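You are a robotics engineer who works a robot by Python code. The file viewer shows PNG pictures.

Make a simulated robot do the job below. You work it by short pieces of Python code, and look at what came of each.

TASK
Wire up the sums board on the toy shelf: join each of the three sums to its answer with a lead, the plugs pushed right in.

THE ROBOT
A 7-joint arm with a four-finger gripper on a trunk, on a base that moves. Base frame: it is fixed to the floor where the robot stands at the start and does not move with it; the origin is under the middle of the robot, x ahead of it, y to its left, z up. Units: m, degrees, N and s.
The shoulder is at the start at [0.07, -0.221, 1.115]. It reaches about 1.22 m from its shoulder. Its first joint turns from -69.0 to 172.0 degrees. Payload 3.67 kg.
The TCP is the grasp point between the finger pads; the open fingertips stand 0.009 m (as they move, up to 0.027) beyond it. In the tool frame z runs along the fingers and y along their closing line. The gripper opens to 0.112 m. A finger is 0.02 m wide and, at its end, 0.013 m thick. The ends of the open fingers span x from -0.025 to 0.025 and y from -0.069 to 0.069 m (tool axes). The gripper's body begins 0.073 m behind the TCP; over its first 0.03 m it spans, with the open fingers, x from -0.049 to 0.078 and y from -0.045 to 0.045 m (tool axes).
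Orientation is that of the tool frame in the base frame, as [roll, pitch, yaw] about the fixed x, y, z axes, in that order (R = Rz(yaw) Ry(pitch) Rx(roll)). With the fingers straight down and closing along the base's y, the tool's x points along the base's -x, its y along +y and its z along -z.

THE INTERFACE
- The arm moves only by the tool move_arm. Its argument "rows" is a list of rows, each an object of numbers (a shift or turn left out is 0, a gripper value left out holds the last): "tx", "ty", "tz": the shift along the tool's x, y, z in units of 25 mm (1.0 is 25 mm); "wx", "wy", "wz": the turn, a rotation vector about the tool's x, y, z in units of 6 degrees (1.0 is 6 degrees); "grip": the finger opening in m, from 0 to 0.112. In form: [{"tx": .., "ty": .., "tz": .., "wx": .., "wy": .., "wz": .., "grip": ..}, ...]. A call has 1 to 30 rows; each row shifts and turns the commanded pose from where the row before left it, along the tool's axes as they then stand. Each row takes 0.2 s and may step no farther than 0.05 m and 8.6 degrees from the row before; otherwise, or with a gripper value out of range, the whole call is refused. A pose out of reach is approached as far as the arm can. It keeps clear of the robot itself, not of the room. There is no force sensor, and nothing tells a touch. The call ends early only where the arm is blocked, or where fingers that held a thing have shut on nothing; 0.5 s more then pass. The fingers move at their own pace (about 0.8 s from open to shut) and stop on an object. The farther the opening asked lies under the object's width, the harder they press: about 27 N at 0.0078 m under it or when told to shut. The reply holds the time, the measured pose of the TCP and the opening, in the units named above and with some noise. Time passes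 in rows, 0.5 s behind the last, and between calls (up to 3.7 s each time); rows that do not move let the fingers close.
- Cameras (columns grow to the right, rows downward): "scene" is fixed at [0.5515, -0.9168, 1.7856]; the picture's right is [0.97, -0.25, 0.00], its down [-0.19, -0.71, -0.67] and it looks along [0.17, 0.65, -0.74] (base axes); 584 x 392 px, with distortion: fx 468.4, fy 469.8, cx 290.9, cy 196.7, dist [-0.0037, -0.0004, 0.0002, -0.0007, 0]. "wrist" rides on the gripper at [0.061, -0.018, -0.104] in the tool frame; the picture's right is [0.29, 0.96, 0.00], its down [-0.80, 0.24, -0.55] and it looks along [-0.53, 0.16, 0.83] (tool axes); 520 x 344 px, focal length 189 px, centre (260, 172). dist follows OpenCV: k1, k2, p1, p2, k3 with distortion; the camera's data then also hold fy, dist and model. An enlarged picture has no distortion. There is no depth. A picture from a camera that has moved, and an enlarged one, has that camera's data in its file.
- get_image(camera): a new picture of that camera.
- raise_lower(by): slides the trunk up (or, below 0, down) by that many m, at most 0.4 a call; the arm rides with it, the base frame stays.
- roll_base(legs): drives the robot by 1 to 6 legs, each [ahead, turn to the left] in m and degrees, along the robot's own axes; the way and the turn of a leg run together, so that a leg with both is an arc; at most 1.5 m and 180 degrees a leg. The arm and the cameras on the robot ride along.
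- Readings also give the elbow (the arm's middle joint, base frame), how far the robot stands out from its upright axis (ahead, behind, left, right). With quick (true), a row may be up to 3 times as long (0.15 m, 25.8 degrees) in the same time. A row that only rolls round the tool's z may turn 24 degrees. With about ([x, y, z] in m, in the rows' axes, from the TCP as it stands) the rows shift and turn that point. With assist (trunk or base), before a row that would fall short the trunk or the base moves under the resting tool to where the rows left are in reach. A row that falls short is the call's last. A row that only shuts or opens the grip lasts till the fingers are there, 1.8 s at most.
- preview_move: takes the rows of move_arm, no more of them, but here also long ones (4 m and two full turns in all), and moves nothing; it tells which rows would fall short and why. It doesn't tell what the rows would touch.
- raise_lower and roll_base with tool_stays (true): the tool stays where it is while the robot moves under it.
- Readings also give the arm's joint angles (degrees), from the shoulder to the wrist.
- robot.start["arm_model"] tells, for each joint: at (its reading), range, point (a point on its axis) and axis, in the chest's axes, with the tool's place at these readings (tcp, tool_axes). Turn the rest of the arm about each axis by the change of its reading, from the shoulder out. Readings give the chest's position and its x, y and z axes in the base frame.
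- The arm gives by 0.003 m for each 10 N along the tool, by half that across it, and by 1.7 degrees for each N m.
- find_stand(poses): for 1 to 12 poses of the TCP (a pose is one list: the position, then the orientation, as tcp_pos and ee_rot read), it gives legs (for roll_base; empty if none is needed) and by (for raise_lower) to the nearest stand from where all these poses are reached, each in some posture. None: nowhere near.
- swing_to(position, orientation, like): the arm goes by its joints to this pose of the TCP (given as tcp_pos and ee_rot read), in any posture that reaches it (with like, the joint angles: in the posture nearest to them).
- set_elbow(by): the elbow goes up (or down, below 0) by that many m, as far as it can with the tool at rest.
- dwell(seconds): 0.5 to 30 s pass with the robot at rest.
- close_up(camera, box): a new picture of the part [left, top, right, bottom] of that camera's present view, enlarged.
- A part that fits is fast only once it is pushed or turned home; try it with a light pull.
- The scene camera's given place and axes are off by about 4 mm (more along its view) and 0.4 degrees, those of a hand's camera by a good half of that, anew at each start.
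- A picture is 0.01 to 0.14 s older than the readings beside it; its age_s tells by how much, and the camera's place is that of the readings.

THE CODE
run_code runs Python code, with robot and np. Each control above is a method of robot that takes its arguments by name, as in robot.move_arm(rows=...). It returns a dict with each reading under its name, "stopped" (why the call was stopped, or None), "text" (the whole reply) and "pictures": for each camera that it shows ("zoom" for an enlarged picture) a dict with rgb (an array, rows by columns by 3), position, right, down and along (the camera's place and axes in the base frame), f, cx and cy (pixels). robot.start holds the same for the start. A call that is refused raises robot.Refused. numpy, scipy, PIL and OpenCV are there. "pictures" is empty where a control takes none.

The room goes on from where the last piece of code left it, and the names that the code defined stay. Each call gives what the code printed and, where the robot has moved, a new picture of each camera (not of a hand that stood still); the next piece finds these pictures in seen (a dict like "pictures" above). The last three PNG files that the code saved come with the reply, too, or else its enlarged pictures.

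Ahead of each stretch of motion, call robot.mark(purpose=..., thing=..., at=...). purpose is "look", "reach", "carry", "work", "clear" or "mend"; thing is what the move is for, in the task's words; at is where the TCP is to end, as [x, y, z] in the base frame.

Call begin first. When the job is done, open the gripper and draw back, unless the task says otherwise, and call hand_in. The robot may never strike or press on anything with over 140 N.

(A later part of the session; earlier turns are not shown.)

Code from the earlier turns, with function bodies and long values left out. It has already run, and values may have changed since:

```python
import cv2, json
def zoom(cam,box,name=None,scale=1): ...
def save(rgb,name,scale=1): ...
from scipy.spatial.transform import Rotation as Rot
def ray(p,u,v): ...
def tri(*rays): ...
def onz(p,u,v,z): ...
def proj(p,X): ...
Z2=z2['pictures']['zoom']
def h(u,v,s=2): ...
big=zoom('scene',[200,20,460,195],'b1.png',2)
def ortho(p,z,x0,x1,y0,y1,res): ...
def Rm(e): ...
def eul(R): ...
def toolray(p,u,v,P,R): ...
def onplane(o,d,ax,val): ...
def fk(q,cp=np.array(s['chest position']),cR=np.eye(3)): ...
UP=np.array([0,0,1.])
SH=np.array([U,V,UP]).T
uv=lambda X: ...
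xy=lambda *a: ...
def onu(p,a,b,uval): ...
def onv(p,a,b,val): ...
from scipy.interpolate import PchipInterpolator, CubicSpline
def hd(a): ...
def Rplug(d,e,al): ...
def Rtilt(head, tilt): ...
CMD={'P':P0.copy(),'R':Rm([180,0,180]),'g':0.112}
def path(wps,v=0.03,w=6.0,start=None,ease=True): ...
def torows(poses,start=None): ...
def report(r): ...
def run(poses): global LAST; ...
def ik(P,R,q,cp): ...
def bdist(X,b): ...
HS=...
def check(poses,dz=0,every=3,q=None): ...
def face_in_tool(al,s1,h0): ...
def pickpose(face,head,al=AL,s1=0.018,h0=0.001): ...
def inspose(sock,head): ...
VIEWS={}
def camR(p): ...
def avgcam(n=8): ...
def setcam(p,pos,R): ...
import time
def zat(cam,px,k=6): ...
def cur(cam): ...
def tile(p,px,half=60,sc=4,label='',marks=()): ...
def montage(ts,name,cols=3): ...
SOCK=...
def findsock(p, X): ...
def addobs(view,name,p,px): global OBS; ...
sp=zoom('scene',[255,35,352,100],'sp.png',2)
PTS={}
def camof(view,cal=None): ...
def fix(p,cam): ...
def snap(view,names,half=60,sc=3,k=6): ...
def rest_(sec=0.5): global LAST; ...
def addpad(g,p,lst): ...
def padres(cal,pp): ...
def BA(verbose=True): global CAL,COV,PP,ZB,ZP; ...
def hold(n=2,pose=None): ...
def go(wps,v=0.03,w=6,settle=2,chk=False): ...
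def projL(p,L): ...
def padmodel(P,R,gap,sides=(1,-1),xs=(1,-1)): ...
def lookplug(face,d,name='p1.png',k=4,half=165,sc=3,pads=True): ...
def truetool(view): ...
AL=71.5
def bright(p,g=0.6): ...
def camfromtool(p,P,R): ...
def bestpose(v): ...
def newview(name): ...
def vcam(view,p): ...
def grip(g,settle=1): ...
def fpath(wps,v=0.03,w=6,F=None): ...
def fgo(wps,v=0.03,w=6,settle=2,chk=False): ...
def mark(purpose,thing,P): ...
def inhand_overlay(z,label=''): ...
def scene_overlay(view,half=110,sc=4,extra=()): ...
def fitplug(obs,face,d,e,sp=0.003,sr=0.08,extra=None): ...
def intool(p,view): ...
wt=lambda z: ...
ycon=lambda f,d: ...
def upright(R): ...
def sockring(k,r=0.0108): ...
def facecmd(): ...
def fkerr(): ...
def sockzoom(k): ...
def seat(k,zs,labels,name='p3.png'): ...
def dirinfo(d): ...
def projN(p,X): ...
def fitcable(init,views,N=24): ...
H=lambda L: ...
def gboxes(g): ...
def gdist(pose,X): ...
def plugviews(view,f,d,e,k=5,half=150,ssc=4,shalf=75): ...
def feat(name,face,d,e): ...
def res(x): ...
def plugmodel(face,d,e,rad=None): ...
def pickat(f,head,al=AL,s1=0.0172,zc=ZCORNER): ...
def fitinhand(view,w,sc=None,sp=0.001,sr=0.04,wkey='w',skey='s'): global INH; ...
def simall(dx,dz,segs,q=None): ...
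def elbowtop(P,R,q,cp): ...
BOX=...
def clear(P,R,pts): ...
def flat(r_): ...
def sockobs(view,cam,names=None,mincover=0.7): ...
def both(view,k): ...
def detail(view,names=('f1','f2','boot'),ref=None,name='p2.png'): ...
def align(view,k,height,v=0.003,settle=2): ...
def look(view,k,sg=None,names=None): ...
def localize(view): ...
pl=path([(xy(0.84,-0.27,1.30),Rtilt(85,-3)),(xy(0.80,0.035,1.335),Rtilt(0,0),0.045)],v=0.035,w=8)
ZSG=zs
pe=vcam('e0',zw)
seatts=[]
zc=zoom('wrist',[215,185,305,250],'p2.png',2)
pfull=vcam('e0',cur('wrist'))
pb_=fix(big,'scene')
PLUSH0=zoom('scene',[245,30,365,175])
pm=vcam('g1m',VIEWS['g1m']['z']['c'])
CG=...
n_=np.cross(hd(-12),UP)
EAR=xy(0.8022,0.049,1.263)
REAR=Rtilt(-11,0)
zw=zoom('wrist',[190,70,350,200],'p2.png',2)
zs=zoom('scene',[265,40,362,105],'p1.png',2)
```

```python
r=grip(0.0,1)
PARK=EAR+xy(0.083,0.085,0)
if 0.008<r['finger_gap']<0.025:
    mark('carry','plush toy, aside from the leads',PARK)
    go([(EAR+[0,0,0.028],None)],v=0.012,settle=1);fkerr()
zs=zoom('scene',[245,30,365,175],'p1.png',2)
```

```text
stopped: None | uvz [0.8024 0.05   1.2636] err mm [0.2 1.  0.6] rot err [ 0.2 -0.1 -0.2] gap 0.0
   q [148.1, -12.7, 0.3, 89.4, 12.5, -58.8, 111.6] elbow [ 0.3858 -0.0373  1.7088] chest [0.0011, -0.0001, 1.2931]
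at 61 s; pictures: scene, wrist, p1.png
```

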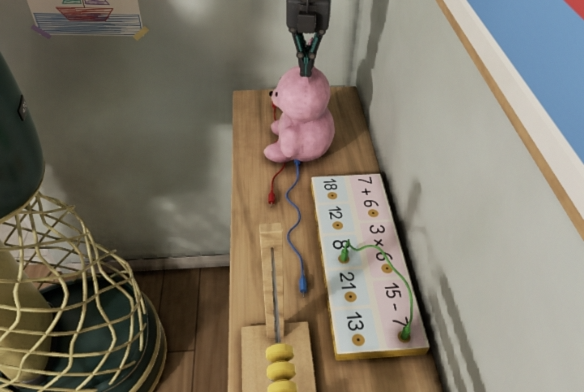

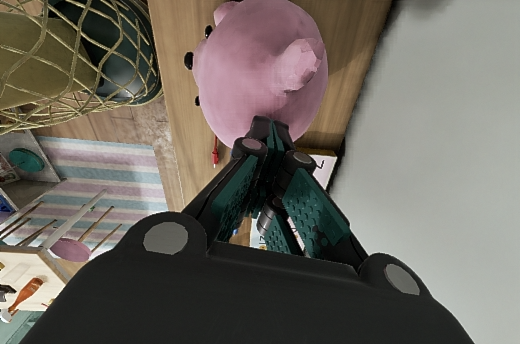

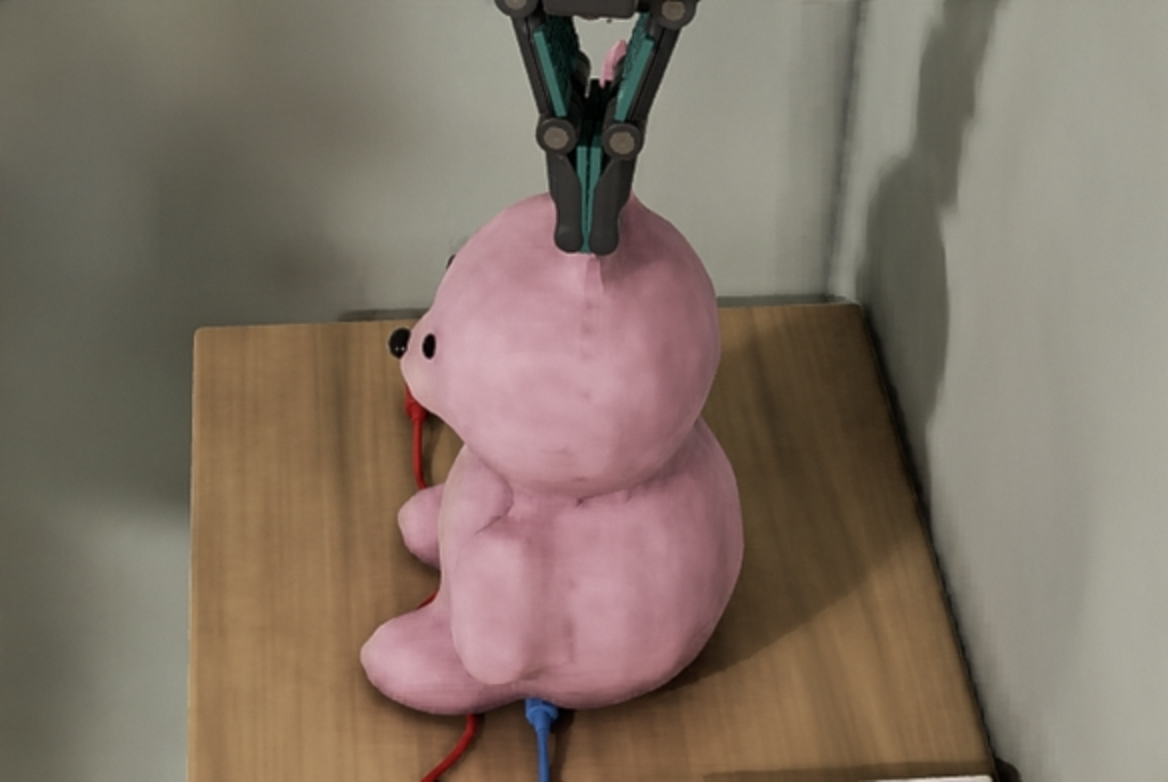

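```python
def ortho_uv(p,z,u0,u1,v0,v1,res):
    us=np.arange(u0,u1,res);vs=np.arange(v0,v1,res);A,B=np.meshgrid(us,vs);X=np.stack([A,B,np.full_like(A,z)],-1)@SH.T
    q=projN(p,X.reshape(-1,3)).reshape(*A.shape,2).astype(np.float32)
    return cv2.remap(np.asarray(p['rgb']).astype(np.uint8),q[...,0],q[...,1],cv2.INTER_LINEAR).astype(float),us,vs
def cmask(im,c):
    R_,G_,B_=im[...,0],im[...,1],im[...,2]
    return {'g':(G_>1.15*R_)&(G_>1.4*B_),'b':(B_>1.25*R_)&(B_>1.1*G_),'r':(R_>2.2*G_)&(R_>2.2*B_)&(R_>50)}[c]
def trace(p,c,u0=0.63,u1=0.81,v0=-0.31,v1=0.01):
    im,us,vs=ortho_uv(p,1.003,u0,u1,v0,v1,0.0005);m=cmask(im,c);ok=m.sum(1)>2
    return np.c_[(m*us).sum(1)[ok]/m.sum(1)[ok],vs[ok]]
from scipy.ndimage import gaussian_filter1d
def restshape(tr,b1,b2,N=24):
    tr=tr[(tr[:,1]>b1[1]+0.012)&(tr[:,1]<b2[1]-0.008)];tr=np.vstack([b1[:2],gaussian_filter1d(tr,4,axis=0,mode='nearest')[::6],b2[:2]])
    t=np.r_[0,np.cumsum(np.linalg.norm(np.diff(tr,axis=0),axis=1))];print('length',t[-1]);return CubicSpline(t,tr)(np.linspace(0,t[-1],N+1))
Z2f=fix(Z2,'scene')
RG=restshape(trace(Z2f,'g'),np.array([0.6772,-0.3045]),uv(PTS['g2boot']))
RB=restshape(trace(Z2f,'b'),np.array([0.769,-0.3035]),np.array([0.7825,0.003]))
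print(np.c_[RG,RB].round(4))
def rexp(v):
    t=np.linalg.norm(v,axis=-1)[...,None,None]+1e-12;K=np.zeros(v.shape[:-1]+(3,3));K[...,0,1]=-v[...,2];K[...,0,2]=v[...,1];K[...,1,2]=-v[...,0];K=K-np.swapaxes(K,-1,-2);K2=K@K
    return np.eye(3)+np.sin(t)/t*K+(1-np.cos(t))/t**2*K2, np.eye(3)-(1-np.cos(t))/t**2*K+(t-np.sin(t))/t**3*K2
class Rod:
    # shelf axes (u,v,z). Body frames: x along the lead from the first plug to the second, z up at rest.
    def __init__(s,pts,d1,d2,Lg=0.08,mp=0.3,mu=0.6,tw=0.7,jf=0.0):
        X=np.c_[pts,np.zeros(len(pts))];T=np.vstack([-np.array(d1),np.diff(X,axis=0),d2]);s.l=np.linalg.norm(np.diff(X,axis=0),axis=1)
        a=np.unwrap(np.arctan2(T[:,1],T[:,0]));s.rest=rexp(np.c_[np.zeros((len(a)-1,2)),np.diff(a)])[0];s.n=len(pts)
        s.R0=rexp(np.array([0,0,a[0]]))[0];s.p0=np.r_[pts[0],1.007];s.th=np.zeros((s.n,3));l=s.l.mean()
        s.k=np.tile(np.array([tw,1,1])*Lg**3/l,s.n);s.jf=jf*Lg**3;s.mu=mu
        s.m=np.r_[np.full(s.n,l),mp/2,mp/2,0,0];s.rad=np.r_[np.full(s.n,0.002),0.007,0.007,0.001,-1];s.end=None;s.N=np.zeros(s.n+4)
        s.mask=(np.arange(s.n+4)[:,None]>np.arange(s.n)[None,:])
        for _ in range(3): s.step()
    def kin(s,th):
        E,Jr=rexp(th);M=s.rest@E;R=s.R0;Rs=np.empty((s.n,3,3))
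        for j in range(s.n): R=R@M[j];Rs[j]=R
        X=s.p0+np.vstack([np.zeros(3),np.cumsum(Rs[:-1,:,0]*s.l[:,None],0)])
        X=np.vstack([X,X[-1]+np.outer([0.0105,0.036,0.0495],R[:,0]),X[-1]+0.02*R[:,0]+0.02*R[:,2]]);return X,Rs,Rs@Jr
    def sdf(s,X):
        D=[];Nn=[]
        for a,b in(([0.627,-2,0.5],[1.2,0.33,1.0]),([0.811,-0.476,0.5],[0.969,-0.056,1.029]),([0.65,-0.85,0.5],[0.77,-0.407,1.012]),([0.985,-2,0],[2,2,3])):
            a=np.array(a);b=np.array(b);c=(a+b)/2;q=np.abs(X-c)-(b-a)/2;o=np.maximum(q,0);no=np.linalg.norm(o,axis=1)
            n=np.where(no[:,None]>0,o/(no[:,None]+1e-12),np.eye(3)[q.argmax(1)])*np.sign(X-c);D.append(no+np.minimum(q.max(1),0));Nn.append(n)
        D=np.array(D);i=D.argmin(0);ar=np.arange(len(X));return D[i,ar]-s.rad,np.array(Nn)[i,ar]
    def step(s,p0=None,R0=None,iters=12):
        Xp=s.kin(s.th)[0];thp=s.th.copy();kc=1500.;eps=5e-5;cd=0.02
        if p0 is not None: s.p0,s.R0=p0,R0
        for it in range(iters):
            X,Rs,A=s.kin(s.th);r=(X[:,None,:]-X[None,:s.n,:])*s.mask[...,None]
            J=np.cross(A.transpose(0,2,1)[None],r[:,:,None,:]).reshape(len(X),-1,3).transpose(0,2,1)
            d,n=s.sdf(X);act=(d<0)|((it==0)&(s.N>1e-4));f=-kc*d*act
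            if it>1: s.N=0.6*s.N+0.4*np.clip(f,0,1.5)
            nn=n[:,:,None]*n[:,None,:];dx=X-Xp;Tm=np.eye(3)-nn;dt=(Tm@dx[...,None])[...,0];wf=s.mu*s.N/np.sqrt((dt**2).sum(1)*(it>0)+(eps if it else 5e-4)**2)
            W=kc*act[:,None,None]*nn+wf[:,None,None]*Tm+(cd+(5 if it==0 else 0))*np.eye(3);g=-f[:,None]*n+wf[:,None]*dt+(cd+(5 if it==0 else 0))*dx;g[:,2]+=s.m
            if s.end is not None:
                for i,t in zip((s.n-1,s.n+2,s.n+3),s.end): W[i]+=2000*np.eye(3);g[i]+=2000*(X[i]-t)
            W=W+0.15*np.eye(3)
            dth=(s.th-thp).ravel();wj=s.jf/np.sqrt(dth**2+(2e-4 if it else 2e-3)**2)
            Jf=J.reshape(-1,J.shape[2]);Hs=Jf.T@(W@J).reshape(Jf.shape)+np.diag(s.k+wj);G=Jf.T@g.ravel()+s.k*s.th.ravel()+wj*dth
            st=-np.linalg.solve(Hs,G);mv=J@st;dn=(mv*n).sum(1);sc=min(1,0.006/(np.abs(mv).max()+1e-9))
            hit=(~act)&(d+dn*sc<-2e-4)
            if hit.any() and it>0: sc=min(sc,((d[hit]+1e-4)/-dn[hit]).min())
            s.th=s.th+sc*st.reshape(-1,3)
        s.X,s.Rs,_=s.kin(s.th)
    def plug2(s):
        d=s.Rs[-1][:,0];return s.X[s.n+1].round(3),round(np.degrees(np.arctan2(-d[0],d[1]))%360),round(np.degrees(np.arcsin(-d[2])))
    def follow(s,poses,which=1,ds=0.004):
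        PR=[(uv(p[0]),SH.T@p[1]) for p in poses];P,R=PR[0]
        if which==1: lp=R.T@(s.p0-P);lR=R.T@s.R0
        else: le=(s.X[[s.n-1,s.n+2,s.n+3]]-P)@R
        for (Pa,Ra),(Pb,Rb) in zip(PR[:-1],PR[1:]):
            w=Rot.from_matrix(Ra.T@Rb).as_rotvec();m=int(max(np.linalg.norm(Pb-Pa)/ds,np.linalg.norm(w)/0.05))+1
            for t in np.arange(1,m+1)/m:
                P=Pa+t*(Pb-Pa);R=Ra@rexp(w*t)[0]
                if which==1: s.step(P+R@lp,R@lR)
                else: s.end=P+le@R.T;s.step()
        for _ in range(3): s.step()
        return s
FN=np.array([-0.0147,0,0.042])
def fposes(wps,v=0.028):
    pl=path(wps[1:],v,6,start=(wps[0][0],wps[0][1],0.014));return [(p-R@FN,R,0.014) for p,R,*_ in [wps[0]]+pl]
f0_=xy(0.6615,0.038,1.007);Ri=Rtilt(0,AL-90)
GP1=fposes([(f0_,Rtilt(2.6,AL)),(f0_+xy(0,-0.005,0.02),Rtilt(2,AL-3)),(xy(0.70,-0.09,1.085),Rtilt(0,AL-50)),(xy(0.81,-0.25,1.085),Ri)])
GP2=fposes([(xy(0.81,-0.25,1.085),Ri),(SOCK['8']+xy(-0.008,0.006,0.036),Ri),(SOCK['8'],Ri)])
CG1=np.array([[.667,-.347,1.008],[.667,-.317,1.018],[.682,-.294,1.031],[.704,-.273,1.027],[.706,-.258,1.052],[.706,-.246,1.078],[.73,-.245,1.092],[.756,-.253,1.1],[.782,-.265,1.094],[.807,-.277,1.103],[.835,-.285,1.102]])
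def cdist(A,B): return np.sqrt((np.linalg.norm(A[:,None]-B[None],axis=-1).min(1)**2).mean())
t0=time.time()
for Lg,mp,mu,jf in[(0.06,0.3,0.6,0),(0.08,0.3,0.6,0),(0.11,0.3,0.6,0),(0.14,0.3,0.6,0),(0.08,0.3,0.6,20)]:
    rd=Rod(RG[::-1],uv(hd(2.6)),uv(hd(182.5)),Lg,mp,mu,jf=jf);a=rd.follow(GP1).plug2();b=rd.follow(GP2).plug2();print(Lg,mp,mu,jf,a,b,round(cdist(CG1,rd.X[:25]),4),round(time.time()-t0))
```

```text
length 0.32825962406820014
length 0.3350512411748982
[[ 0.6772 -0.3045  0.769  -0.3035]
 [ 0.6762 -0.2909  0.7691 -0.2895]
 [ 0.6759 -0.2772  0.7697 -0.2756]
 [ 0.6735 -0.2637  0.7681 -0.2617]
 [ 0.6681 -0.2512  0.7632 -0.2487]
 [ 0.6604 -0.2399  0.7566 -0.2364]
 [ 0.6521 -0.2291  0.7503 -0.224 ]
 [ 0.6466 -0.2166  0.7462 -0.2107]
 [ 0.6474 -0.2031  0.7477 -0.197 ]
 [ 0.6528 -0.1906  0.7551 -0.1852]
 [ 0.6598 -0.1788  0.7648 -0.1752]
 [ 0.6655 -0.1664  0.772  -0.1634]
 [ 0.6681 -0.153   0.7745 -0.1497]
 [ 0.666  -0.1396  0.7733 -0.1358]
 [ 0.661  -0.1269  0.7682 -0.1229]
 [ 0.6544 -0.1149  0.7597 -0.1118]
 [ 0.6468 -0.1036  0.7526 -0.0999]
 [ 0.6449 -0.0902  0.75   -0.0863]
 [ 0.6479 -0.0769  0.7556 -0.0737]
 [ 0.6533 -0.0643  0.764  -0.0625]
 [ 0.6588 -0.0518  0.7721 -0.0511]
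 [ 0.6627 -0.0387  0.7779 -0.0385]
 [ 0.664  -0.0251  0.7801 -0.0247]
 [ 0.6635 -0.0115  0.7807 -0.0108]
 [ 0.6632  0.0022  0.7825  0.003 ]]
0.06 0.3 0.6 0 (array([ 0.684, -0.341,  1.007]), 199, 0) (array([ 0.683, -0.341,  1.007]), 197, 0) 0.0464 1
0.08 0.3 0.6 0 (array([ 0.683, -0.353,  1.007]), 191, 0) (array([ 0.68 , -0.353,  1.007]), 184, 0) 0.0378 1
0.11 0.3 0.6 0 (array([ 0.693, -0.353,  1.007]), 210, 10) (array([ 0.693, -0.353,  1.007]), 191, 0) 0.0264 2
0.14 0.3 0.6 0 (array([ 0.694, -0.401,  1.014]), 155, 84) (array([ 0.693, -0.4  ,  1.014]), 181, 85) 0.0876 3
0.08 0.3 0.6 20 (array([ 0.685, -0.4  ,  1.011]), 165, -9) (array([ 0.684, -0.4  ,  1.012]), 161, -12) 0.0381 3
at 61 s; pictures: none, as the robot has not moved
```

```python
import copy,os
print(os.cpu_count())
def carry2(rd,wps,settle=True):
    f,hh,pp=rd.plug2();f=xy(rd.X[rd.n+1]);h0=hh if abs(hh-wps[0][1])<180 else hh-360
    W=[(f,Rtilt(h0,AL-pp))]+[(f+xy(w[0]) if abs(w[0][2])<0.5 else xy(w[0]),Rtilt(w[1],w[2])) for w in wps]
    return rd.follow(fposes(W),2)
S=lambda k,*o: uv(SOCK[k])+(np.array(o) if o else 0)
def evalg(par):
    rd=Rod(RG[::-1],uv(hd(2.6)),uv(hd(182.5)),*par);a=rd.follow(GP1).plug2();b=rd.follow(GP2).plug2();c1=cdist(CG1,rd.X[:25])
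    carry2(rd,[((0.002,0.005,0.02),188,AL-6),((.73,-.345,1.07),184,30),((.845,-.385,1.085),172,-5),(S('15-7',-.012,.009,.04),162,AL-90),(S('15-7'),162,AL-90)]);c2=cdist(uv(CG),rd.X[:25])
    sc=c1+c2+0.5*np.linalg.norm(b[0]-[.6715,-.383,1.007])+0.0003*(abs(b[1]-188)+abs(b[2])+0.5*abs(a[1]-199))
    return sc,c1,c2,a,b
rng=np.random.default_rng(1);RES=[];t0=time.time()
while time.time()-t0<100:
    par=(rng.uniform(.07,.14),rng.uniform(.1,.8),rng.uniform(.2,1.0),rng.uniform(.3,1.3),rng.choice([0,0,rng.uniform(0,12)]))
    RES.append((evalg(par),par))
RES.sort(key=lambda r:r[0][0]);print(len(RES))
for r_,par in RES[:12]: print(np.round(par,3),np.round(r_[:3],3),r_[3:])
```

```text
2
81
[0.108 0.381 0.481 1.274 2.042] [0.04  0.014 0.016] ((array([ 0.691, -0.383,  1.007]), 201, 9), (array([ 0.69 , -0.385,  1.007]), 189, 0))
[0.106 0.313 0.34  0.785 0.   ] [0.042 0.014 0.013] ((array([ 0.695, -0.388,  1.007]), 206, 5), (array([ 0.694, -0.389,  1.007]), 194, 0))
[0.108 0.399 0.298 1.266 0.   ] [0.042 0.013 0.015] ((array([ 0.695, -0.385,  1.007]), 206, 4), (array([ 0.693, -0.386,  1.007]), 195, 0))
[0.094 0.481 0.357 1.296 2.919] [0.042 0.018 0.017] ((array([ 0.683, -0.382,  1.007]), 187, 0), (array([ 0.678, -0.384,  1.007]), 181, 0))
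[0.108 0.331 0.831 0.603 5.442] [0.045 0.018 0.018] ((array([ 0.685, -0.384,  1.007]), 198, 18), (array([ 0.685, -0.385,  1.007]), 182, 2))
[0.114 0.238 0.395 0.794 0.   ] [0.046 0.013 0.014] ((array([ 0.689, -0.401,  1.015]), 207, 9), (array([ 0.691, -0.4  ,  1.011]), 195, -9))
[0.118 0.209 0.509 0.32  0.   ] [0.046 0.012 0.015] ((array([ 0.69 , -0.404,  1.019]), 208, 26), (array([ 0.69 , -0.401,  1.014]), 195, 6))
[0.118 0.651 0.353 1.102 2.296] [0.054 0.02  0.016] ((array([ 0.69 , -0.4  ,  1.011]), 187, -8), (array([ 0.69 , -0.4  ,  1.011]), 184, -9))
[0.098 0.242 0.41  1.05  0.   ] [0.054 0.025 0.015] ((array([ 0.696, -0.367,  1.007]), 207, 0), (array([ 0.691, -0.369,  1.007]), 189, 0))
[0.118 0.45  0.262 0.788 2.554] [0.055 0.02  0.017] ((array([ 0.686, -0.4  ,  1.012]), 185, -2), (array([ 0.684, -0.4  ,  1.011]), 179, -9))
[0.095 0.549 0.505 0.681 6.046] [0.055 0.023 0.019] ((array([ 0.688, -0.367,  1.007]), 193, 0), (array([ 0.685, -0.369,  1.009]), 184, -5))
[0.088 0.395 0.285 0.933 0.   ] [0.057 0.032 0.015] ((array([ 0.687, -0.366,  1.007]), 199, 0), (array([ 0.679, -0.368,  1.007]), 181, 0))
at 61 s; pictures: none, as the robot has not moved
```

```python
ENS=[(0.108,0.38,0.48,1.27,2.0),(0.106,0.31,0.34,0.79,0),(0.094,0.48,0.36,1.3,2.9),(0.108,0.33,0.83,0.6,5.4)]
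def caps(a,b,r,n=4): return [(*(np.array(a)*(1-t)+np.array(b)*t),r) for t in np.linspace(0,1,n)]
PL=np.array([(0.806,0.079,1.165,0.057),(0.745,0.092,1.145,0.02),(0.815,0.077,1.058,0.065)]+caps((0.78,0.042,1.018),(0.722,0.043,1.02),.021)+caps((0.79,0.12,1.018),(0.742,0.148,1.02),.021)+caps((0.775,0.04,1.09),(0.757,0.027,1.055),.02)+caps((0.795,0.13,1.09),(0.782,0.15,1.055),.02))
ims=[]
for p in [vcam('w3',VIEWS['w3']['full']),vcam('w5',VIEWS['w5']['full']),vcam('w2',VIEWS['w2']['full']),fix(PLUSH0,'scene')]:
    im=np.ascontiguousarray(p['rgb']).copy()
    for c in PL:
        X=xy(c[:3]);d_=X-p['position'];D_=np.linalg.norm(d_);d_/=D_;a_=np.cross(d_,UP);a_/=np.linalg.norm(a_);b_=np.cross(d_,a_);rr=c[3]*D_/np.sqrt(D_**2-c[3]**2)
        cv2.polylines(im,[projN(p,np.array([X+rr*(np.cos(t)*a_+np.sin(t)*b_) for t in np.linspace(0,6.3,40)])).astype(np.int32)],False,(0,255,255),1)
    ims.append(im[:344,:520])
montage(ims,'p1.png',2)
gx=np.array([[x,y,z] for a,b in [([-.025,-.028,-.02],[.025,.028,.027]),([-.025,-.033,-.075],[.025,.033,-.02]),([-.029,-.035,-.14],[.029,.035,-.078]),([-.049,-.018,-.122],[-.03,.018,-.085])] for x in(a[0],b[0]) for y in np.linspace(a[1],b[1],3) for z in np.linspace(a[2],b[2],3)])
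BOARD=([0.811,-0.476,0.5],[0.969,-0.056,1.029])
def plugpts(ks): return np.array([SOCK[k]+[0,0,z] for k in ks for z in(0.01,0.025,0.04)])
def gd_all(pose,X):
    P,R,g=pose;x=(np.atleast_2d(X)-P)@R
    D=[np.linalg.norm(np.maximum(np.maximum(np.array(a)-x,x-np.array(b)),0),axis=1)+np.minimum(np.maximum(np.array(a)-x,x-np.array(b)).max(1),0) for a,b in gboxes(max(g,0.0143))[:-1]]
    return np.min(D+[np.linalg.norm(x-[0,0,-.221],axis=1)-0.048],0)
def pickscore(rd,used):
    f,hh,pp=rd.plug2();pp=max(pp,0);R=Rtilt(hh,AL-pp);P=xy(rd.X[rd.n+1])-R@FN;pose=(P,R,0.028);G=P+gx@R.T
    C=np.array([P+R@np.array(c) for c,_ in HS]);rad=np.array([r for _,r in HS]);wr=C[0];FA=wr+np.outer(np.linspace(0,1,6),xy(-0.11,0,0.24))
    hard=dict(board=bdist(G,BOARD).min(),abacus=min(min((bdist(C,BOX[k])-rad).min(),bdist(FA,BOX[k]).min()-0.042) for k in('post','abacus')),wall=(bdist(C,BOX['wall'])-rad).min(),plush=(gd_all(pose,PL[:,:3]@SH.T)-PL[:,3]).min(),plugs=gd_all(pose,plugpts(used)).min()-0.007,green=gd_all(pose,CG).min(),own=gd_all(pose,rd.X[:20]@SH.T).min())
    return {k:round(float(v),3) for k,v in hard.items()}
def carry1(rd,f,h0,wps):
    f=xy(f);W=[(f,Rtilt(h0,AL))]+[(f+xy(w[0]) if abs(w[0][2])<0.5 else xy(w[0]),Rtilt(w[1],w[2])) for w in wps]
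    return rd.follow(fposes(W),1)
IN=AL-90
def blue1(par): return Rod(RB,uv(hd(177)),uv(hd(-4)),*par),(0.767,-0.3395,1.007),177
def blue2(par): return Rod(RB[::-1],uv(hd(-4)),uv(hd(177)),*par),(0.785,0.039,1.007),-4
RRp=RG+[0.025,0.0]
def red1(par): return Rod(RRp,uv(hd(182.5)),uv(hd(2.6)),*par),(0.704,-0.3405,1.007),182.5
def red2(par): return Rod(RRp[::-1],uv(hd(2.6)),uv(hd(182.5)),*par),(0.6865,0.038,1.007),2.6
def tryplan(nm,mk,wps,used,ens=ENS):
    print(nm);out=[]
    for par in ens:
        rd=carry1(*mk(par),wps);print('   ',rd.plug2(),pickscore(rd,used));out.append(rd)
    return out
tryplan('B2->7+6',blue2,[((0,-.01,.02),-4,AL-3),((.80,-.06,1.085),0,25),(S('7+6',-.02,.01,.05),15,IN),(S('7+6'),15,IN)],['8','7+6'])
tryplan('B1->13',blue1,[((0,0,.02),177,AL-3),((.79,-.39,1.07),185,25),(S('13',-.01,.0,.04),200,IN),(S('13'),200,IN)],['8','13'])
tryplan('B1->7+6',blue1,[((0,0,.02),177,AL-3),((.77,-.32,1.2),175,25),(S('7+6',-.02,-.01,.1),150,IN),(S('7+6'),150,IN)],['8','7+6'])
tryplan('R2->18',red2,[((0,-.005,.02),2,AL-3),((.72,-.05,1.085),0,25),(S('18',-.02,.0,.05),0,IN),(S('18'),0,IN)],['8','18'])
tryplan('R1->18',red1,[((0,0,.02),182,AL-3),((.73,-.26,1.085),180,25),(S('18',-.02,-.01,.05),180,IN),(S('18'),180,IN)],['8','18'])
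tryplan('R2->3x6',red2,[((0,-.005,.02),2,AL-3),((.76,-.1,1.1),0,25),(S('3x6',-.01,.02,.05),10,IN),(S('3x6'),10,IN)],['8','3x6']);
```

```text
B2->7+6
    (array([ 0.775, -0.402,  1.007]), 162, 0) {'board': 0.0, 'abacus': 0.043, 'wall': 0.079, 'plush': 0.14, 'plugs': -0.011, 'green': -0.004, 'own': -0.026}
    (array([ 0.773, -0.389,  1.007]), 182, 0) {'board': 0.008, 'abacus': 0.044, 'wall': 0.166, 'plush': 0.111, 'plugs': 0.034, 'green': 0.041, 'own': -0.01}
    (array([ 0.758, -0.385,  1.007]), 163, 0) {'board': 0.0, 'abacus': 0.045, 'wall': 0.1, 'plush': 0.12, 'plugs': 0.013, 'green': 0.02, 'own': -0.014}
    (array([ 0.776, -0.401,  1.007]), 158, -1) {'board': 0.0, 'abacus': 0.046, 'wall': 0.062, 'plush': 0.147, 'plugs': -0.021, 'green': -0.014, 'own': -0.023}
B1->13
    (array([ 0.782, -0.161,  1.007]), 10, 9) {'board': 0.0, 'abacus': -0.002, 'wall': 0.109, 'plush': 0.163, 'plugs': -0.001, 'green': -0.0, 'own': -0.005}
    (array([ 0.784, -0.16 ,  1.007]), 6, 3) {'board': 0.0, 'abacus': -0.021, 'wall': 0.121, 'plush': 0.169, 'plugs': 0.006, 'green': 0.009, 'own': -0.025}
    (array([ 0.782, -0.155,  1.007]), 12, 0) {'board': 0.0, 'abacus': -0.011, 'wall': 0.097, 'plush': 0.163, 'plugs': -0.008, 'green': -0.002, 'own': -0.027}
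    (array([ 0.781, -0.158,  1.007]), 12, 17) {'board': 0.0, 'abacus': 0.026, 'wall': 0.106, 'plush': 0.154, 'plugs': 0.006, 'green': -0.005, 'own': 0.004}
B1->7+6
    (array([ 0.788, -0.036,  1.007]), 110, 0) {'board': 0.0, 'abacus': 0.371, 'wall': -0.052, 'plush': 0.0, 'plugs': 0.131, 'green': 0.229, 'own': -0.005}
    (array([ 0.785, -0.037,  1.007]), 107, 0) {'board': 0.001, 'abacus': 0.368, 'wall': -0.052, 'plush': 0.003, 'plugs': 0.126, 'green': 0.229, 'own': -0.01}
    (array([ 0.749, -0.042,  1.007]), 89, 0) {'board': 0.0, 'abacus': 0.346, 'wall': -0.052, 'plush': 0.02, 'plugs': 0.082, 'green': 0.203, 'own': -0.021}
    (array([ 0.794, -0.036,  1.007]), 104, 0) {'board': 0.0, 'abacus': 0.37, 'wall': -0.052, 'plush': 0.008, 'plugs': 0.12, 'green': 0.227, 'own': -0.009}
R2->18
    (array([ 0.709, -0.374,  1.007]), 160, 0) {'board': 0.022, 'abacus': 0.043, 'wall': 0.137, 'plush': 0.113, 'plugs': 0.016, 'green': 0.063, 'own': -0.033}
    (array([ 0.712, -0.365,  1.007]), 174, 0) {'board': 0.05, 'abacus': 0.054, 'wall': 0.193, 'plush': 0.09, 'plugs': 0.062, 'green': 0.09, 'own': -0.012}
    (array([ 0.706, -0.367,  1.007]), 164, 0) {'board': 0.031, 'abacus': 0.051, 'wall': 0.156, 'plush': 0.099, 'plugs': 0.029, 'green': 0.077, 'own': -0.015}
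    (array([ 0.71 , -0.382,  1.007]), 149, 8) {'board': 0.016, 'abacus': 0.028, 'wall': 0.102, 'plush': 0.162, 'plugs': 0.024, 'green': 0.031, 'own': -0.01}
R1->18
    (array([0.669, 0.11 , 1.007]), 48, 0) {'board': 0.046, 'abacus': 0.325, 'wall': 0.079, 'plush': -0.04, 'plugs': 0.019, 'green': 0.187, 'own': -0.017}
    (array([0.687, 0.074, 1.007]), 355, 0) {'board': 0.099, 'abacus': 0.199, 'wall': 0.258, 'plush': -0.014, 'plugs': 0.131, 'green': 0.173, 'own': -0.008}
    (array([0.674, 0.077, 1.007]), 16, 0) {'board': 0.059, 'abacus': 0.209, 'wall': 0.189, 'plush': -0.014, 'plugs': 0.065, 'green': 0.123, 'own': -0.019}
    (array([0.679, 0.09 , 1.007]), 42, 0) {'board': 0.03, 'abacus': 0.286, 'wall': 0.087, 'plush': -0.024, 'plugs': -0.011, 'green': 0.149, 'own': -0.028}
R2->3x6
    (array([ 0.683, -0.397,  1.007]), 130, 0) {'board': 0.0, 'abacus': 0.009, 'wall': 0.059, 'plush': 0.212, 'plugs': -0.02, 'green': -0.013, 'own': -0.025}
    (array([ 0.715, -0.4  ,  1.011]), 167, -9) {'board': 0.033, 'abacus': 0.018, 'wall': 0.16, 'plush': 0.128, 'plugs': 0.059, 'green': 0.066, 'own': 0.006}
    (array([ 0.67 , -0.367,  1.007]), 116, 0) {'board': 0.0, 'abacus': 0.033, 'wall': 0.04, 'plush': 0.235, 'plugs': -0.022, 'green': -0.014, 'own': -0.015}
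    (array([ 0.702, -0.381,  1.01 ]), 143, -8) {'board': 0.001, 'abacus': 0.031, 'wall': 0.081, 'plush': 0.156, 'plugs': 0.015, 'green': 0.022, 'own': -0.006}
at 61 s; pictures: p1.png
```

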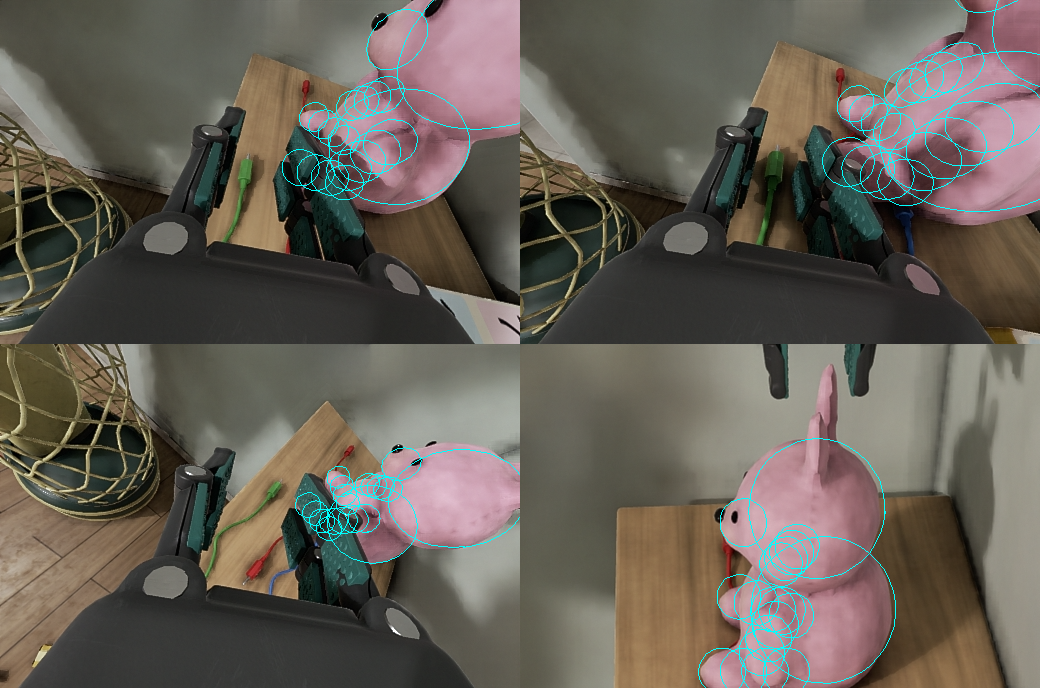

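```python
tt=(RG[:,1]-RG[0,1])/(RG[-1,1]-RG[0,1]);lat=RG[:,0]-(RG[0,0]+tt*(RG[-1,0]-RG[0,0]))
RR=np.c_[0.7172+tt*(0.7351-0.7172)-lat,-0.0748+tt*(0.2321+0.0748)]
dR1=uv(hd(176.2));fR1=uv(PTS['r1tip'])-0.0135*dR1;mid=fR1-0.0128*dR1;print(mid)
def flip(rd,par,pts,d1,d2):
    n=Rod(pts[::-1],d2,d1,*par);Z=np.diag([-1,-1,1.]);Rs=[rd.R0]+list(rd.Rs);Rs=[R@Z for R in Rs[::-1]]
    n.R0=Rs[0];n.p0=rd.X[rd.n-1].copy();n.th=np.array([Rot.from_matrix(n.rest[j].T@Rs[j].T@Rs[j+1]).as_rotvec() for j in range(n.n)]);n.N[:n.n]=rd.N[:rd.n][::-1];n.step();return n
def predrag(wps): 
    st=(xy(mid[0],mid[1],1.029),Rtilt(-3.8,0),0.014);return [st]+path([(xy(w[0]),Rtilt(w[1],0)) for w in wps],v=0.028,start=st)
for wps in ([((.70,-.112,1.04),-8),((.60,-.19,1.05),-25),((.60,-.29,1.055),-12),((.665,-.335,1.045),0),((.675,-.337,1.029),3)],
            [((.70,-.112,1.04),-8),((.62,-.19,1.05),-22),((.625,-.30,1.05),-10),((.657,-.352,1.04),0),((.66,-.357,1.029),3)],
            [((.70,-.112,1.04),-8),((.65,-.19,1.045),-15),((.65,-.30,1.045),-5),((.657,-.352,1.04),0),((.66,-.357,1.029),3)]):
    print(wps);pd=predrag(wps)
    for par in ENS:
        rd=Rod(RR,dR1,-dR1,*par);tr=[]
        for i in range(0,len(pd)-1,3): rd.follow(pd[i:i+4]);tr.append(rd.X[rd.n][:2].round(3).tolist())
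        f2,h2,_=rd.plug2();print('  R2 track',tr,'end',f2,h2,pickscore(rd,['8'])['plush'])
        n=flip(rd,par,RR,dR1,-dR1);h2=h2-360 if h2>180 else h2
        carry1(n,rd.X[rd.n+1],h2,[((0,-.005,.02),h2,AL-3),((.73,-.06,1.085),0,25),(S('18',-.02,.0,.05),0,IN),(S('18'),0,IN)]);print('      R1',n.plug2(),pickscore(n,['8','18']))
```

```text
[ 0.7156 -0.0979  1.0069]
[((0.7, -0.112, 1.04), -8), ((0.6, -0.19, 1.05), -25), ((0.6, -0.29, 1.055), -12), ((0.665, -0.335, 1.045), 0), ((0.675, -0.337, 1.029), 3)]
  R2 track [[0.732, 0.197], [0.716, 0.134], [0.692, 0.059], [0.68, 0.013], [0.68, 0.008]] end [0.683 0.033 1.007] 351 0.006
      R1 (array([ 0.678, -0.36 ,  1.007]), 132, 8) {'board': 0.018, 'abacus': 0.045, 'wall': 0.082, 'plush': 0.184, 'plugs': 0.015, 'green': 0.023, 'own': -0.009}
  R2 track [[0.732, 0.197], [0.716, 0.133], [0.694, 0.057], [0.683, 0.012], [0.682, 0.007]] end [0.686 0.032 1.007] 350 0.006
      R1 (array([ 0.672, -0.357,  1.007]), 136, 4) {'board': 0.014, 'abacus': 0.051, 'wall': 0.093, 'plush': 0.159, 'plugs': 0.031, 'green': 0.039, 'own': -0.031}
  R2 track [[0.731, 0.197], [0.715, 0.134], [0.691, 0.06], [0.68, 0.014], [0.68, 0.009]] end [0.683 0.034 1.007] 351 0.005
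      R1 (array([ 0.672, -0.362,  1.007]), 134, 0) {'board': 0.007, 'abacus': 0.046, 'wall': 0.082, 'plush': 0.162, 'plugs': 0.023, 'green': 0.03, 'own': -0.032}
  R2 track [[0.731, 0.197], [0.715, 0.133], [0.691, 0.06], [0.68, 0.013], [0.679, 0.008]] end [0.682 0.033 1.008] 352 0.006
      R1 (array([ 0.684, -0.366,  1.007]), 133, 7) {'board': 0.013, 'abacus': 0.039, 'wall': 0.077, 'plush': 0.185, 'plugs': 0.009, 'green': 0.017, 'own': -0.006}
[((0.7, -0.112, 1.04), -8), ((0.62, -0.19, 1.05), -22), ((0.625, -0.3, 1.05), -10), ((0.657, -0.352, 1.04), 0), ((0.66, -0.357, 1.029), 3)]
  R2 track [[0.732, 0.195], [0.717, 0.127], [0.697, 0.052], [0.685, -0.009], [0.684, -0.013]] end [0.689 0.012 1.007] 349 0.024
      R1 (array([ 0.673, -0.36 ,  1.007]), 134, 9) {'board': 0.025, 'abacus': 0.045, 'wall': 0.094, 'plush': 0.179, 'plugs': 0.026, 'green': 0.034, 'own': -0.008}
  R2 track [[0.732, 0.195], [0.717, 0.127], [0.699, 0.051], [0.688, -0.01], [0.687, -0.014]] end [0.692 0.011 1.007] 349 0.023
      R1 (array([ 0.671, -0.356,  1.007]), 136, 4) {'board': 0.016, 'abacus': 0.052, 'wall': 0.095, 'plush': 0.157, 'plugs': 0.03, 'green': 0.042, 'own': -0.031}
  R2 track [[0.731, 0.195], [0.716, 0.127], [0.697, 0.052], [0.684, -0.009], [0.684, -0.012]] end [0.689 0.013 1.007] 349 0.024
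      R1 (array([ 0.667, -0.362,  1.007]), 136, 0) {'board': 0.015, 'abacus': 0.047, 'wall': 0.093, 'plush': 0.155, 'plugs': 0.022, 'green': 0.04, 'own': -0.037}
  R2 track [[0.73, 0.194], [0.716, 0.127], [0.697, 0.052], [0.683, -0.009], [0.683, -0.013]] end [0.687 0.012 1.008] 349 0.025
      R1 (array([ 0.677, -0.364,  1.007]), 134, 9) {'board': 0.022, 'abacus': 0.041, 'wall': 0.09, 'plush': 0.184, 'plugs': 0.02, 'green': 0.028, 'own': -0.004}
[((0.7, -0.112, 1.04), -8), ((0.65, -0.19, 1.045), -15), ((0.65, -0.3, 1.045), -5), ((0.657, -0.352, 1.04), 0), ((0.66, -0.357, 1.029), 3)]
  R2 track [[0.731, 0.191], [0.718, 0.117], [0.703, 0.039], [0.693, -0.014]] end [0.699 0.011 1.007] 348 0.018
      R1 (array([ 0.672, -0.36 ,  1.007]), 135, 8) {'board': 0.023, 'abacus': 0.046, 'wall': 0.096, 'plush': 0.174, 'plugs': 0.028, 'green': 0.036, 'own': -0.013}
  R2 track [[0.732, 0.191], [0.719, 0.117], [0.705, 0.038], [0.696, -0.015]] end [0.702 0.01  1.007] 347 0.017
      R1 (array([ 0.671, -0.355,  1.007]), 135, 4) {'board': 0.014, 'abacus': 0.052, 'wall': 0.092, 'plush': 0.16, 'plugs': 0.032, 'green': 0.039, 'own': -0.031}
  R2 track [[0.731, 0.191], [0.718, 0.117], [0.702, 0.04], [0.693, -0.013]] end [0.699 0.012 1.007] 347 0.018
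      R1 (array([ 0.668, -0.361,  1.007]), 136, 0) {'board': 0.015, 'abacus': 0.048, 'wall': 0.092, 'plush': 0.154, 'plugs': 0.021, 'green': 0.04, 'own': -0.037}
  R2 track [[0.731, 0.191], [0.718, 0.117], [0.702, 0.04], [0.692, -0.014]] end [0.697 0.011 1.007] 348 0.019
      R1 (array([ 0.677, -0.365,  1.007]), 135, 10) {'board': 0.026, 'abacus': 0.04, 'wall': 0.094, 'plush': 0.182, 'plugs': 0.023, 'green': 0.03, 'own': -0.002}
at 61 s; pictures: none, as the robot has not moved
```

```python
def redplan(par,u1,v1,h1,um,vm,e):
    pd=predrag([((.70,-.112,1.04),-8),((.63,-.19,1.05),-20),((.645,-.29,1.05),0),((u1-.006,v1+.006,1.04),h1),((u1,v1,1.029),h1)])
    rd=Rod(RR,dR1,-dR1,*par).follow(pd,ds=0.006);f2,h2,_=rd.plug2();s2=pickscore(rd,['8'])['plush']
    n=flip(rd,par,RR,dR1,-dR1);h2=h2-360 if h2>180 else h2
    carry1(n,rd.X[rd.n+1],h2,[((0,-.005,.02),h2,AL-3),((um,vm,1.085),0,25),(S('18',-.02,.0,.05),e,IN),(S('18'),e,IN)])
    return (f2,h2,s2),n
for args in[(.725,-.34,15,.73,-.06,0),(.725,-.34,30,.73,-.06,0),(.725,-.34,15,.73,-.10,30),(.725,-.34,15,.73,-.06,-20),(.705,-.34,15,.73,-.06,0)]:
    print(args)
    for par in ENS:
        a,n=redplan(par,*args);print('  ',a,n.plug2(),pickscore(n,['8','18']))
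```

```text
(0.725, -0.34, 15, 0.73, -0.06, 0)
   (array([0.694, 0.029, 1.007]), -3, 0.004) (array([ 0.729, -0.387,  1.007]), 146, 6) {'board': 0.0, 'abacus': 0.027, 'wall': 0.071, 'plush': 0.17, 'plugs': -0.002, 'green': 0.005, 'own': -0.017}
   (array([0.696, 0.028, 1.007]), -4, 0.005) (array([ 0.716, -0.377,  1.007]), 141, 3) {'board': 0.0, 'abacus': 0.035, 'wall': 0.063, 'plush': 0.166, 'plugs': 0.001, 'green': 0.008, 'own': -0.028}
   (array([0.695, 0.03 , 1.007]), -3, 0.004) (array([ 0.722, -0.387,  1.007]), 150, 0) {'board': 0.0, 'abacus': 0.029, 'wall': 0.085, 'plush': 0.145, 'plugs': 0.012, 'green': 0.021, 'own': -0.038}
   (array([0.693, 0.029, 1.008]), -2, 0.004) (array([ 0.736, -0.388,  1.007]), 152, 2) {'board': 0.0, 'abacus': 0.031, 'wall': 0.081, 'plush': 0.147, 'plugs': 0.006, 'green': 0.013, 'own': -0.036}
(0.725, -0.34, 30, 0.73, -0.06, 0)
   (array([0.693, 0.026, 1.007]), -6, 0.009) (array([ 0.732, -0.388,  1.007]), 149, 6) {'board': 0.0, 'abacus': 0.028, 'wall': 0.078, 'plush': 0.164, 'plugs': 0.002, 'green': 0.009, 'own': -0.021}
   (array([0.696, 0.025, 1.007]), -8, 0.01) (array([ 0.715, -0.379,  1.007]), 142, 3) {'board': 0.0, 'abacus': 0.032, 'wall': 0.068, 'plush': 0.165, 'plugs': 0.003, 'green': 0.01, 'own': -0.03}
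   (array([0.693, 0.027, 1.007]), -7, 0.009) (array([ 0.725, -0.388,  1.007]), 152, 0) {'board': 0.0, 'abacus': 0.029, 'wall': 0.09, 'plush': 0.141, 'plugs': 0.009, 'green': 0.023, 'own': -0.035}
   (array([0.691, 0.026, 1.008]), -5, 0.008) (array([ 0.738, -0.389,  1.007]), 158, 0) {'board': 0.0, 'abacus': 0.033, 'wall': 0.1, 'plush': 0.131, 'plugs': 0.004, 'green': 0.026, 'own': -0.027}
(0.725, -0.34, 15, 0.73, -0.1, 30)
   (array([0.694, 0.029, 1.007]), -3, 0.004) (array([ 0.744, -0.385,  1.007]), 143, 7) {'board': 0.001, 'abacus': 0.035, 'wall': 0.047, 'plush': 0.182, 'plugs': -0.019, 'green': -0.012, 'own': -0.015}
   (array([0.696, 0.028, 1.007]), -4, 0.005) (array([ 0.726, -0.383,  1.007]), 146, 4) {'board': 0.0, 'abacus': 0.031, 'wall': 0.071, 'plush': 0.161, 'plugs': 0.002, 'green': 0.009, 'own': -0.035}
   (array([0.695, 0.03 , 1.007]), -3, 0.004) (array([ 0.741, -0.389,  1.007]), 153, 0) {'board': 0.0, 'abacus': 0.034, 'wall': 0.078, 'plush': 0.142, 'plugs': 0.004, 'green': 0.011, 'own': -0.043}
   (array([0.693, 0.029, 1.008]), -2, 0.004) (array([ 0.75 , -0.383,  1.007]), 151, 7) {'board': 0.001, 'abacus': 0.039, 'wall': 0.068, 'plush': 0.16, 'plugs': -0.006, 'green': 0.001, 'own': -0.026}
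(0.725, -0.34, 15, 0.73, -0.06, -20)
   (array([0.694, 0.029, 1.007]), -3, 0.004) (array([ 0.726, -0.389,  1.007]), 152, 6) {'board': 0.007, 'abacus': 0.025, 'wall': 0.094, 'plush': 0.158, 'plugs': 0.014, 'green': 0.021, 'own': -0.017}
   (array([0.696, 0.028, 1.007]), -4, 0.005) (array([ 0.716, -0.378,  1.007]), 140, 5) {'board': 0.0, 'abacus': 0.032, 'wall': 0.063, 'plush': 0.174, 'plugs': -0.002, 'green': 0.005, 'own': -0.018}
   (array([0.695, 0.03 , 1.007]), -3, 0.004) (array([ 0.721, -0.391,  1.007]), 156, 0) {'board': 0.006, 'abacus': 0.026, 'wall': 0.11, 'plush': 0.135, 'plugs': 0.011, 'green': 0.036, 'own': -0.024}
   (array([0.693, 0.029, 1.008]), -2, 0.004) (array([ 0.735, -0.393,  1.007]), 159, 0) {'board': 0.0, 'abacus': 0.027, 'wall': 0.108, 'plush': 0.133, 'plugs': 0.009, 'green': 0.03, 'own': -0.026}
(0.705, -0.34, 15, 0.73, -0.06, 0)
   (array([0.693, 0.03 , 1.007]), -7, 0.006) (array([ 0.709, -0.378,  1.007]), 141, 6) {'board': 0.007, 'abacus': 0.031, 'wall': 0.075, 'plush': 0.173, 'plugs': 0.005, 'green': 0.012, 'own': -0.018}
   (array([0.696, 0.029, 1.007]), -8, 0.006) (array([ 0.695, -0.372,  1.007]), 141, 4) {'board': 0.009, 'abacus': 0.038, 'wall': 0.086, 'plush': 0.16, 'plugs': 0.02, 'green': 0.027, 'own': -0.03}
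   (array([0.694, 0.03 , 1.007]), -7, 0.005) (array([ 0.701, -0.378,  1.007]), 143, 0) {'board': 0.0, 'abacus': 0.034, 'wall': 0.081, 'plush': 0.153, 'plugs': 0.017, 'green': 0.024, 'own': -0.036}
   (array([0.692, 0.03 , 1.008]), -6, 0.006) (array([ 0.711, -0.381,  1.007]), 145, 1) {'board': 0.0, 'abacus': 0.032, 'wall': 0.08, 'plush': 0.153, 'plugs': 0.014, 'green': 0.021, 'own': -0.036}
at 61 s; pictures: none, as the robot has not moved
```

```python
Pr=xy(mid[0],mid[1],1.0288);Rr_=Rtilt(-3.8,0)
mark('mend','red lead, free plug, as the plush gave no hold',Pr)
st=(CMD['P'],CMD['R'],0.034)
pl=[st]+path([(EAR+xy(-0.004,-0.045,0.012),None),(xy(0.745,-0.10,1.22),Rtilt(-6,0)),(Pr+xy(0,-0.002,0.10),Rr_),(Pr+[0,0,0.025],Rr_)],v=0.03,start=st)
print([round(float((gd_all(p,PL[:,:3]@SH.T)-PL[:,3]).min()),3) for p in pl]);check(pl,every=4)
run(pl+hold(1,pl[-1]));fkerr();newview('r0');VIEWS['r0']['sg']=np.array([.001]*3+[.0015]*3);sockobs('r0','wrist');localize('r0')
pw,ps=plugviews('r0',xy(fR1),xy(dR1),UP)
```

```text
[0.016, 0.023, 0.039, 0.054, 0.073, 0.091, 0.104, 0.105, 0.106, 0.093, 0.082, 0.074, 0.071, 0.07]
0 [0.802 0.049 1.263] [148. -13.   0.  90.  13. -59. 112.] el [ 0.38 -0.04  1.7 ] {'post': 0.428, 'abacus': 0.44, 'wall': 0.128} 
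4 [ 0.78  -0.052  1.262] [152.  -7.  -3.  98.   9. -55. 104.] el [ 0.37 -0.1   1.73] {'post': 0.325, 'abacus': 0.338, 'wall': 0.15} 
8 [ 0.729 -0.1    1.186] [152.  -3.  -4. 109.   7. -43.  99.] el [ 0.38 -0.13  1.73] {'post': 0.271, 'abacus': 0.282, 'wall': 0.201} 
12 [ 0.716 -0.098  1.068] [143.  -3.  -3. 113.   7. -30.  97.] el [ 0.44 -0.12  1.69] {'post': 0.269, 'abacus': 0.28, 'wall': 0.214} 
13 [ 0.716 -0.098  1.054] [142.  -3.  -2. 113.   7. -29.  97.] el [ 0.45 -0.12  1.68] {'post': 0.269, 'abacus': 0.28, 'wall': 0.214} 
stopped: None | uvz [ 0.7161 -0.0989  1.053 ] err mm [ 0.5 -1.  -0.8] rot err [-0.1  0.1  0. ] gap 0.0341
   q [141.3, -2.8, -2.6, 112.7, 7.9, -28.8, 96.8] elbow [ 0.4502 -0.1185  1.6785] chest [-0.0002, -0.0013, 1.2952]
   fk-cmd mm [-0.6 -1.  -1.1] [-0.11 -0.01 -0.19]
r0 18 [280.  176.1] r 0.0110 cover 1.00 used
r0 7+6 [277.1 176.1] r 0.0111 cover 1.00 used
   loc [-0.8 -0.6  0.  -0.2 -0.3  0.3] res [-0.1 -0.1 -0.   0.1]
wrist {'tip': [219.6, 289.3], 'f0': [240.2, 244.7], 'f1': [213.3, 231.9], 'f7': [267.0, 246.3], 'boot': [306.4, 28.2]}
scene {'tip': [289.7, 245.7], 'f0': [290.4, 206.0], 'f1': [277.5, 209.5], 'f7': [303.5, 209.7], 'boot': [293.7, 147.5]}
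at 65 s; pictures: scene, wrist, p1.png
```

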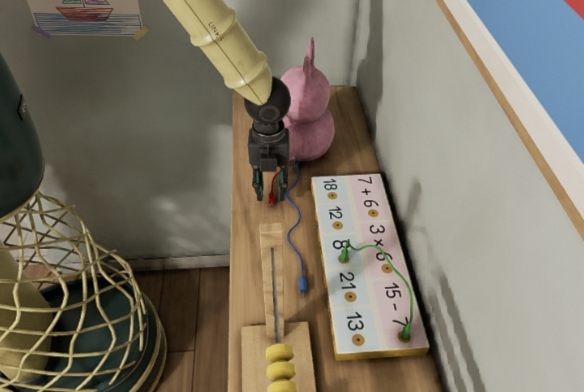

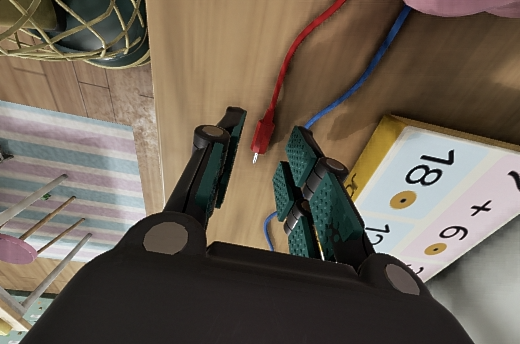

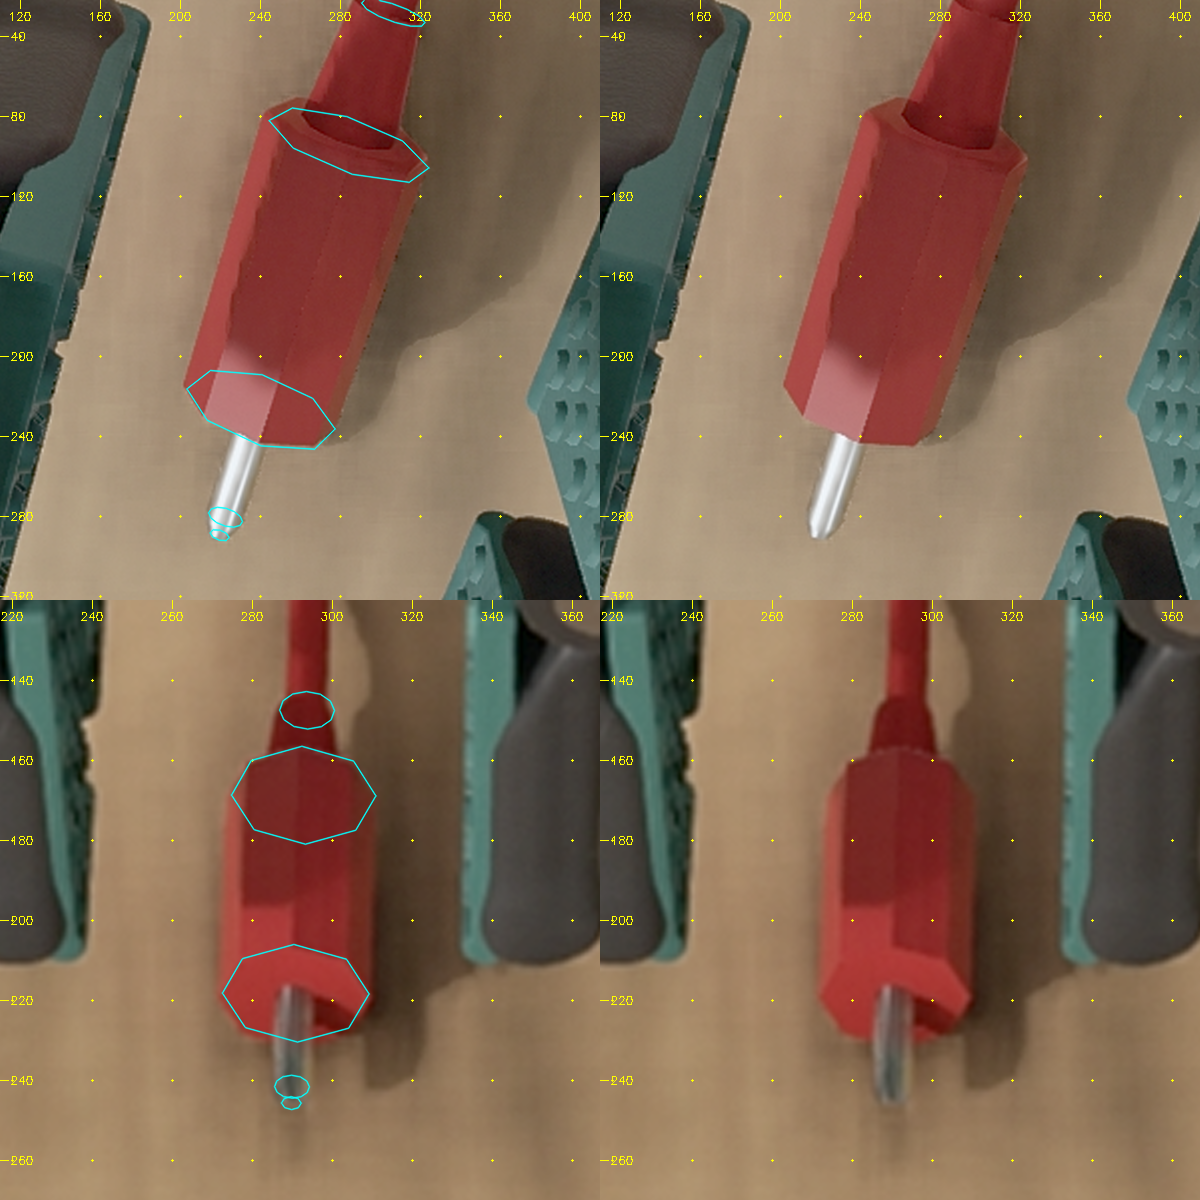

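```python
mark('reach','red lead, free plug',Pr)
go([(Pr+xy(0.0005,0.0005,0.014),None,0.027),(Pr+xy(0.0005,0.0005,0.0005),None,0.027)],v=0.012,settle=0)
r=grip(0.005,0)
assert 0.011<r['finger_gap']<0.017
pd=predrag([((.70,-.112,1.04),-8),((.62,-.19,1.05),-22),((.628,-.30,1.05),-10),((.663,-.347,1.04),0),((.667,-.352,1.0293),3)])[1:]
check(pd,every=4);print(len(pd))
mark('carry','red lead, out from under the plush toy',pd[-1][0])
run(pd[:7])
zs=zoom('scene',[205,70,365,215],'p1.png',2)
```

```text
stopped: None | uvz [ 0.7152 -0.0971  1.0302] err mm [-0.9  0.3  0.9] rot err [0.  0.1 0. ] gap 0.0267
   q [139.0, -2.8, -2.4, 112.6, 8.3, -26.7, 96.6] elbow [ 0.4658 -0.1167  1.6656] chest [-0.0001, -0.0013, 1.2952]
stopped: None | uvz [ 0.7154 -0.0974  1.0299] err mm [-0.7  0.   0.6] rot err [0.  0.1 0. ] gap 0.0139
   q [139.0, -2.7, -2.5, 112.6, 8.3, -26.7, 96.6] elbow [ 0.4658 -0.1167  1.6656] chest [-0.0, -0.0013, 1.2952]
0 [ 0.707 -0.106  1.036] [140.  -3.  -3. 114.   9. -27.  98.] el [ 0.46 -0.12  1.67] {'post': 0.261, 'abacus': 0.272, 'wall': 0.223} 
4 [ 0.623 -0.177  1.05 ] [146.   0.  -8. 127.  13. -20. 101.] el [ 0.42 -0.16  1.71] {'post': 0.2, 'abacus': 0.209, 'wall': 0.307} 
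8 [ 0.625 -0.281  1.05 ] [147.   9. -16. 126.   4. -21.  90.] el [ 0.43 -0.24  1.71] {'post': 0.102, 'abacus': 0.11, 'wall': 0.305} 
12 [ 0.667 -0.352  1.029] [145.  17. -19. 118.  -6. -23.  78.] el [ 0.45 -0.31  1.68] {'post': 0.02, 'abacus': 0.029, 'wall': 0.263} 
13
stopped: None | uvz [ 0.6201 -0.2255  1.0512] err mm [-0.9 -0.2  1.2] rot err [ 0.2  -0.   -0.15] gap 0.0139
   q [147.2, 4.1, -12.3, 127.1, 9.6, -20.3, 96.7] elbow [ 0.4217 -0.192   1.712 ] chest [0.0009, -0.0005, 1.2947]
at 68 s; pictures: scene, wrist, p1.png
```

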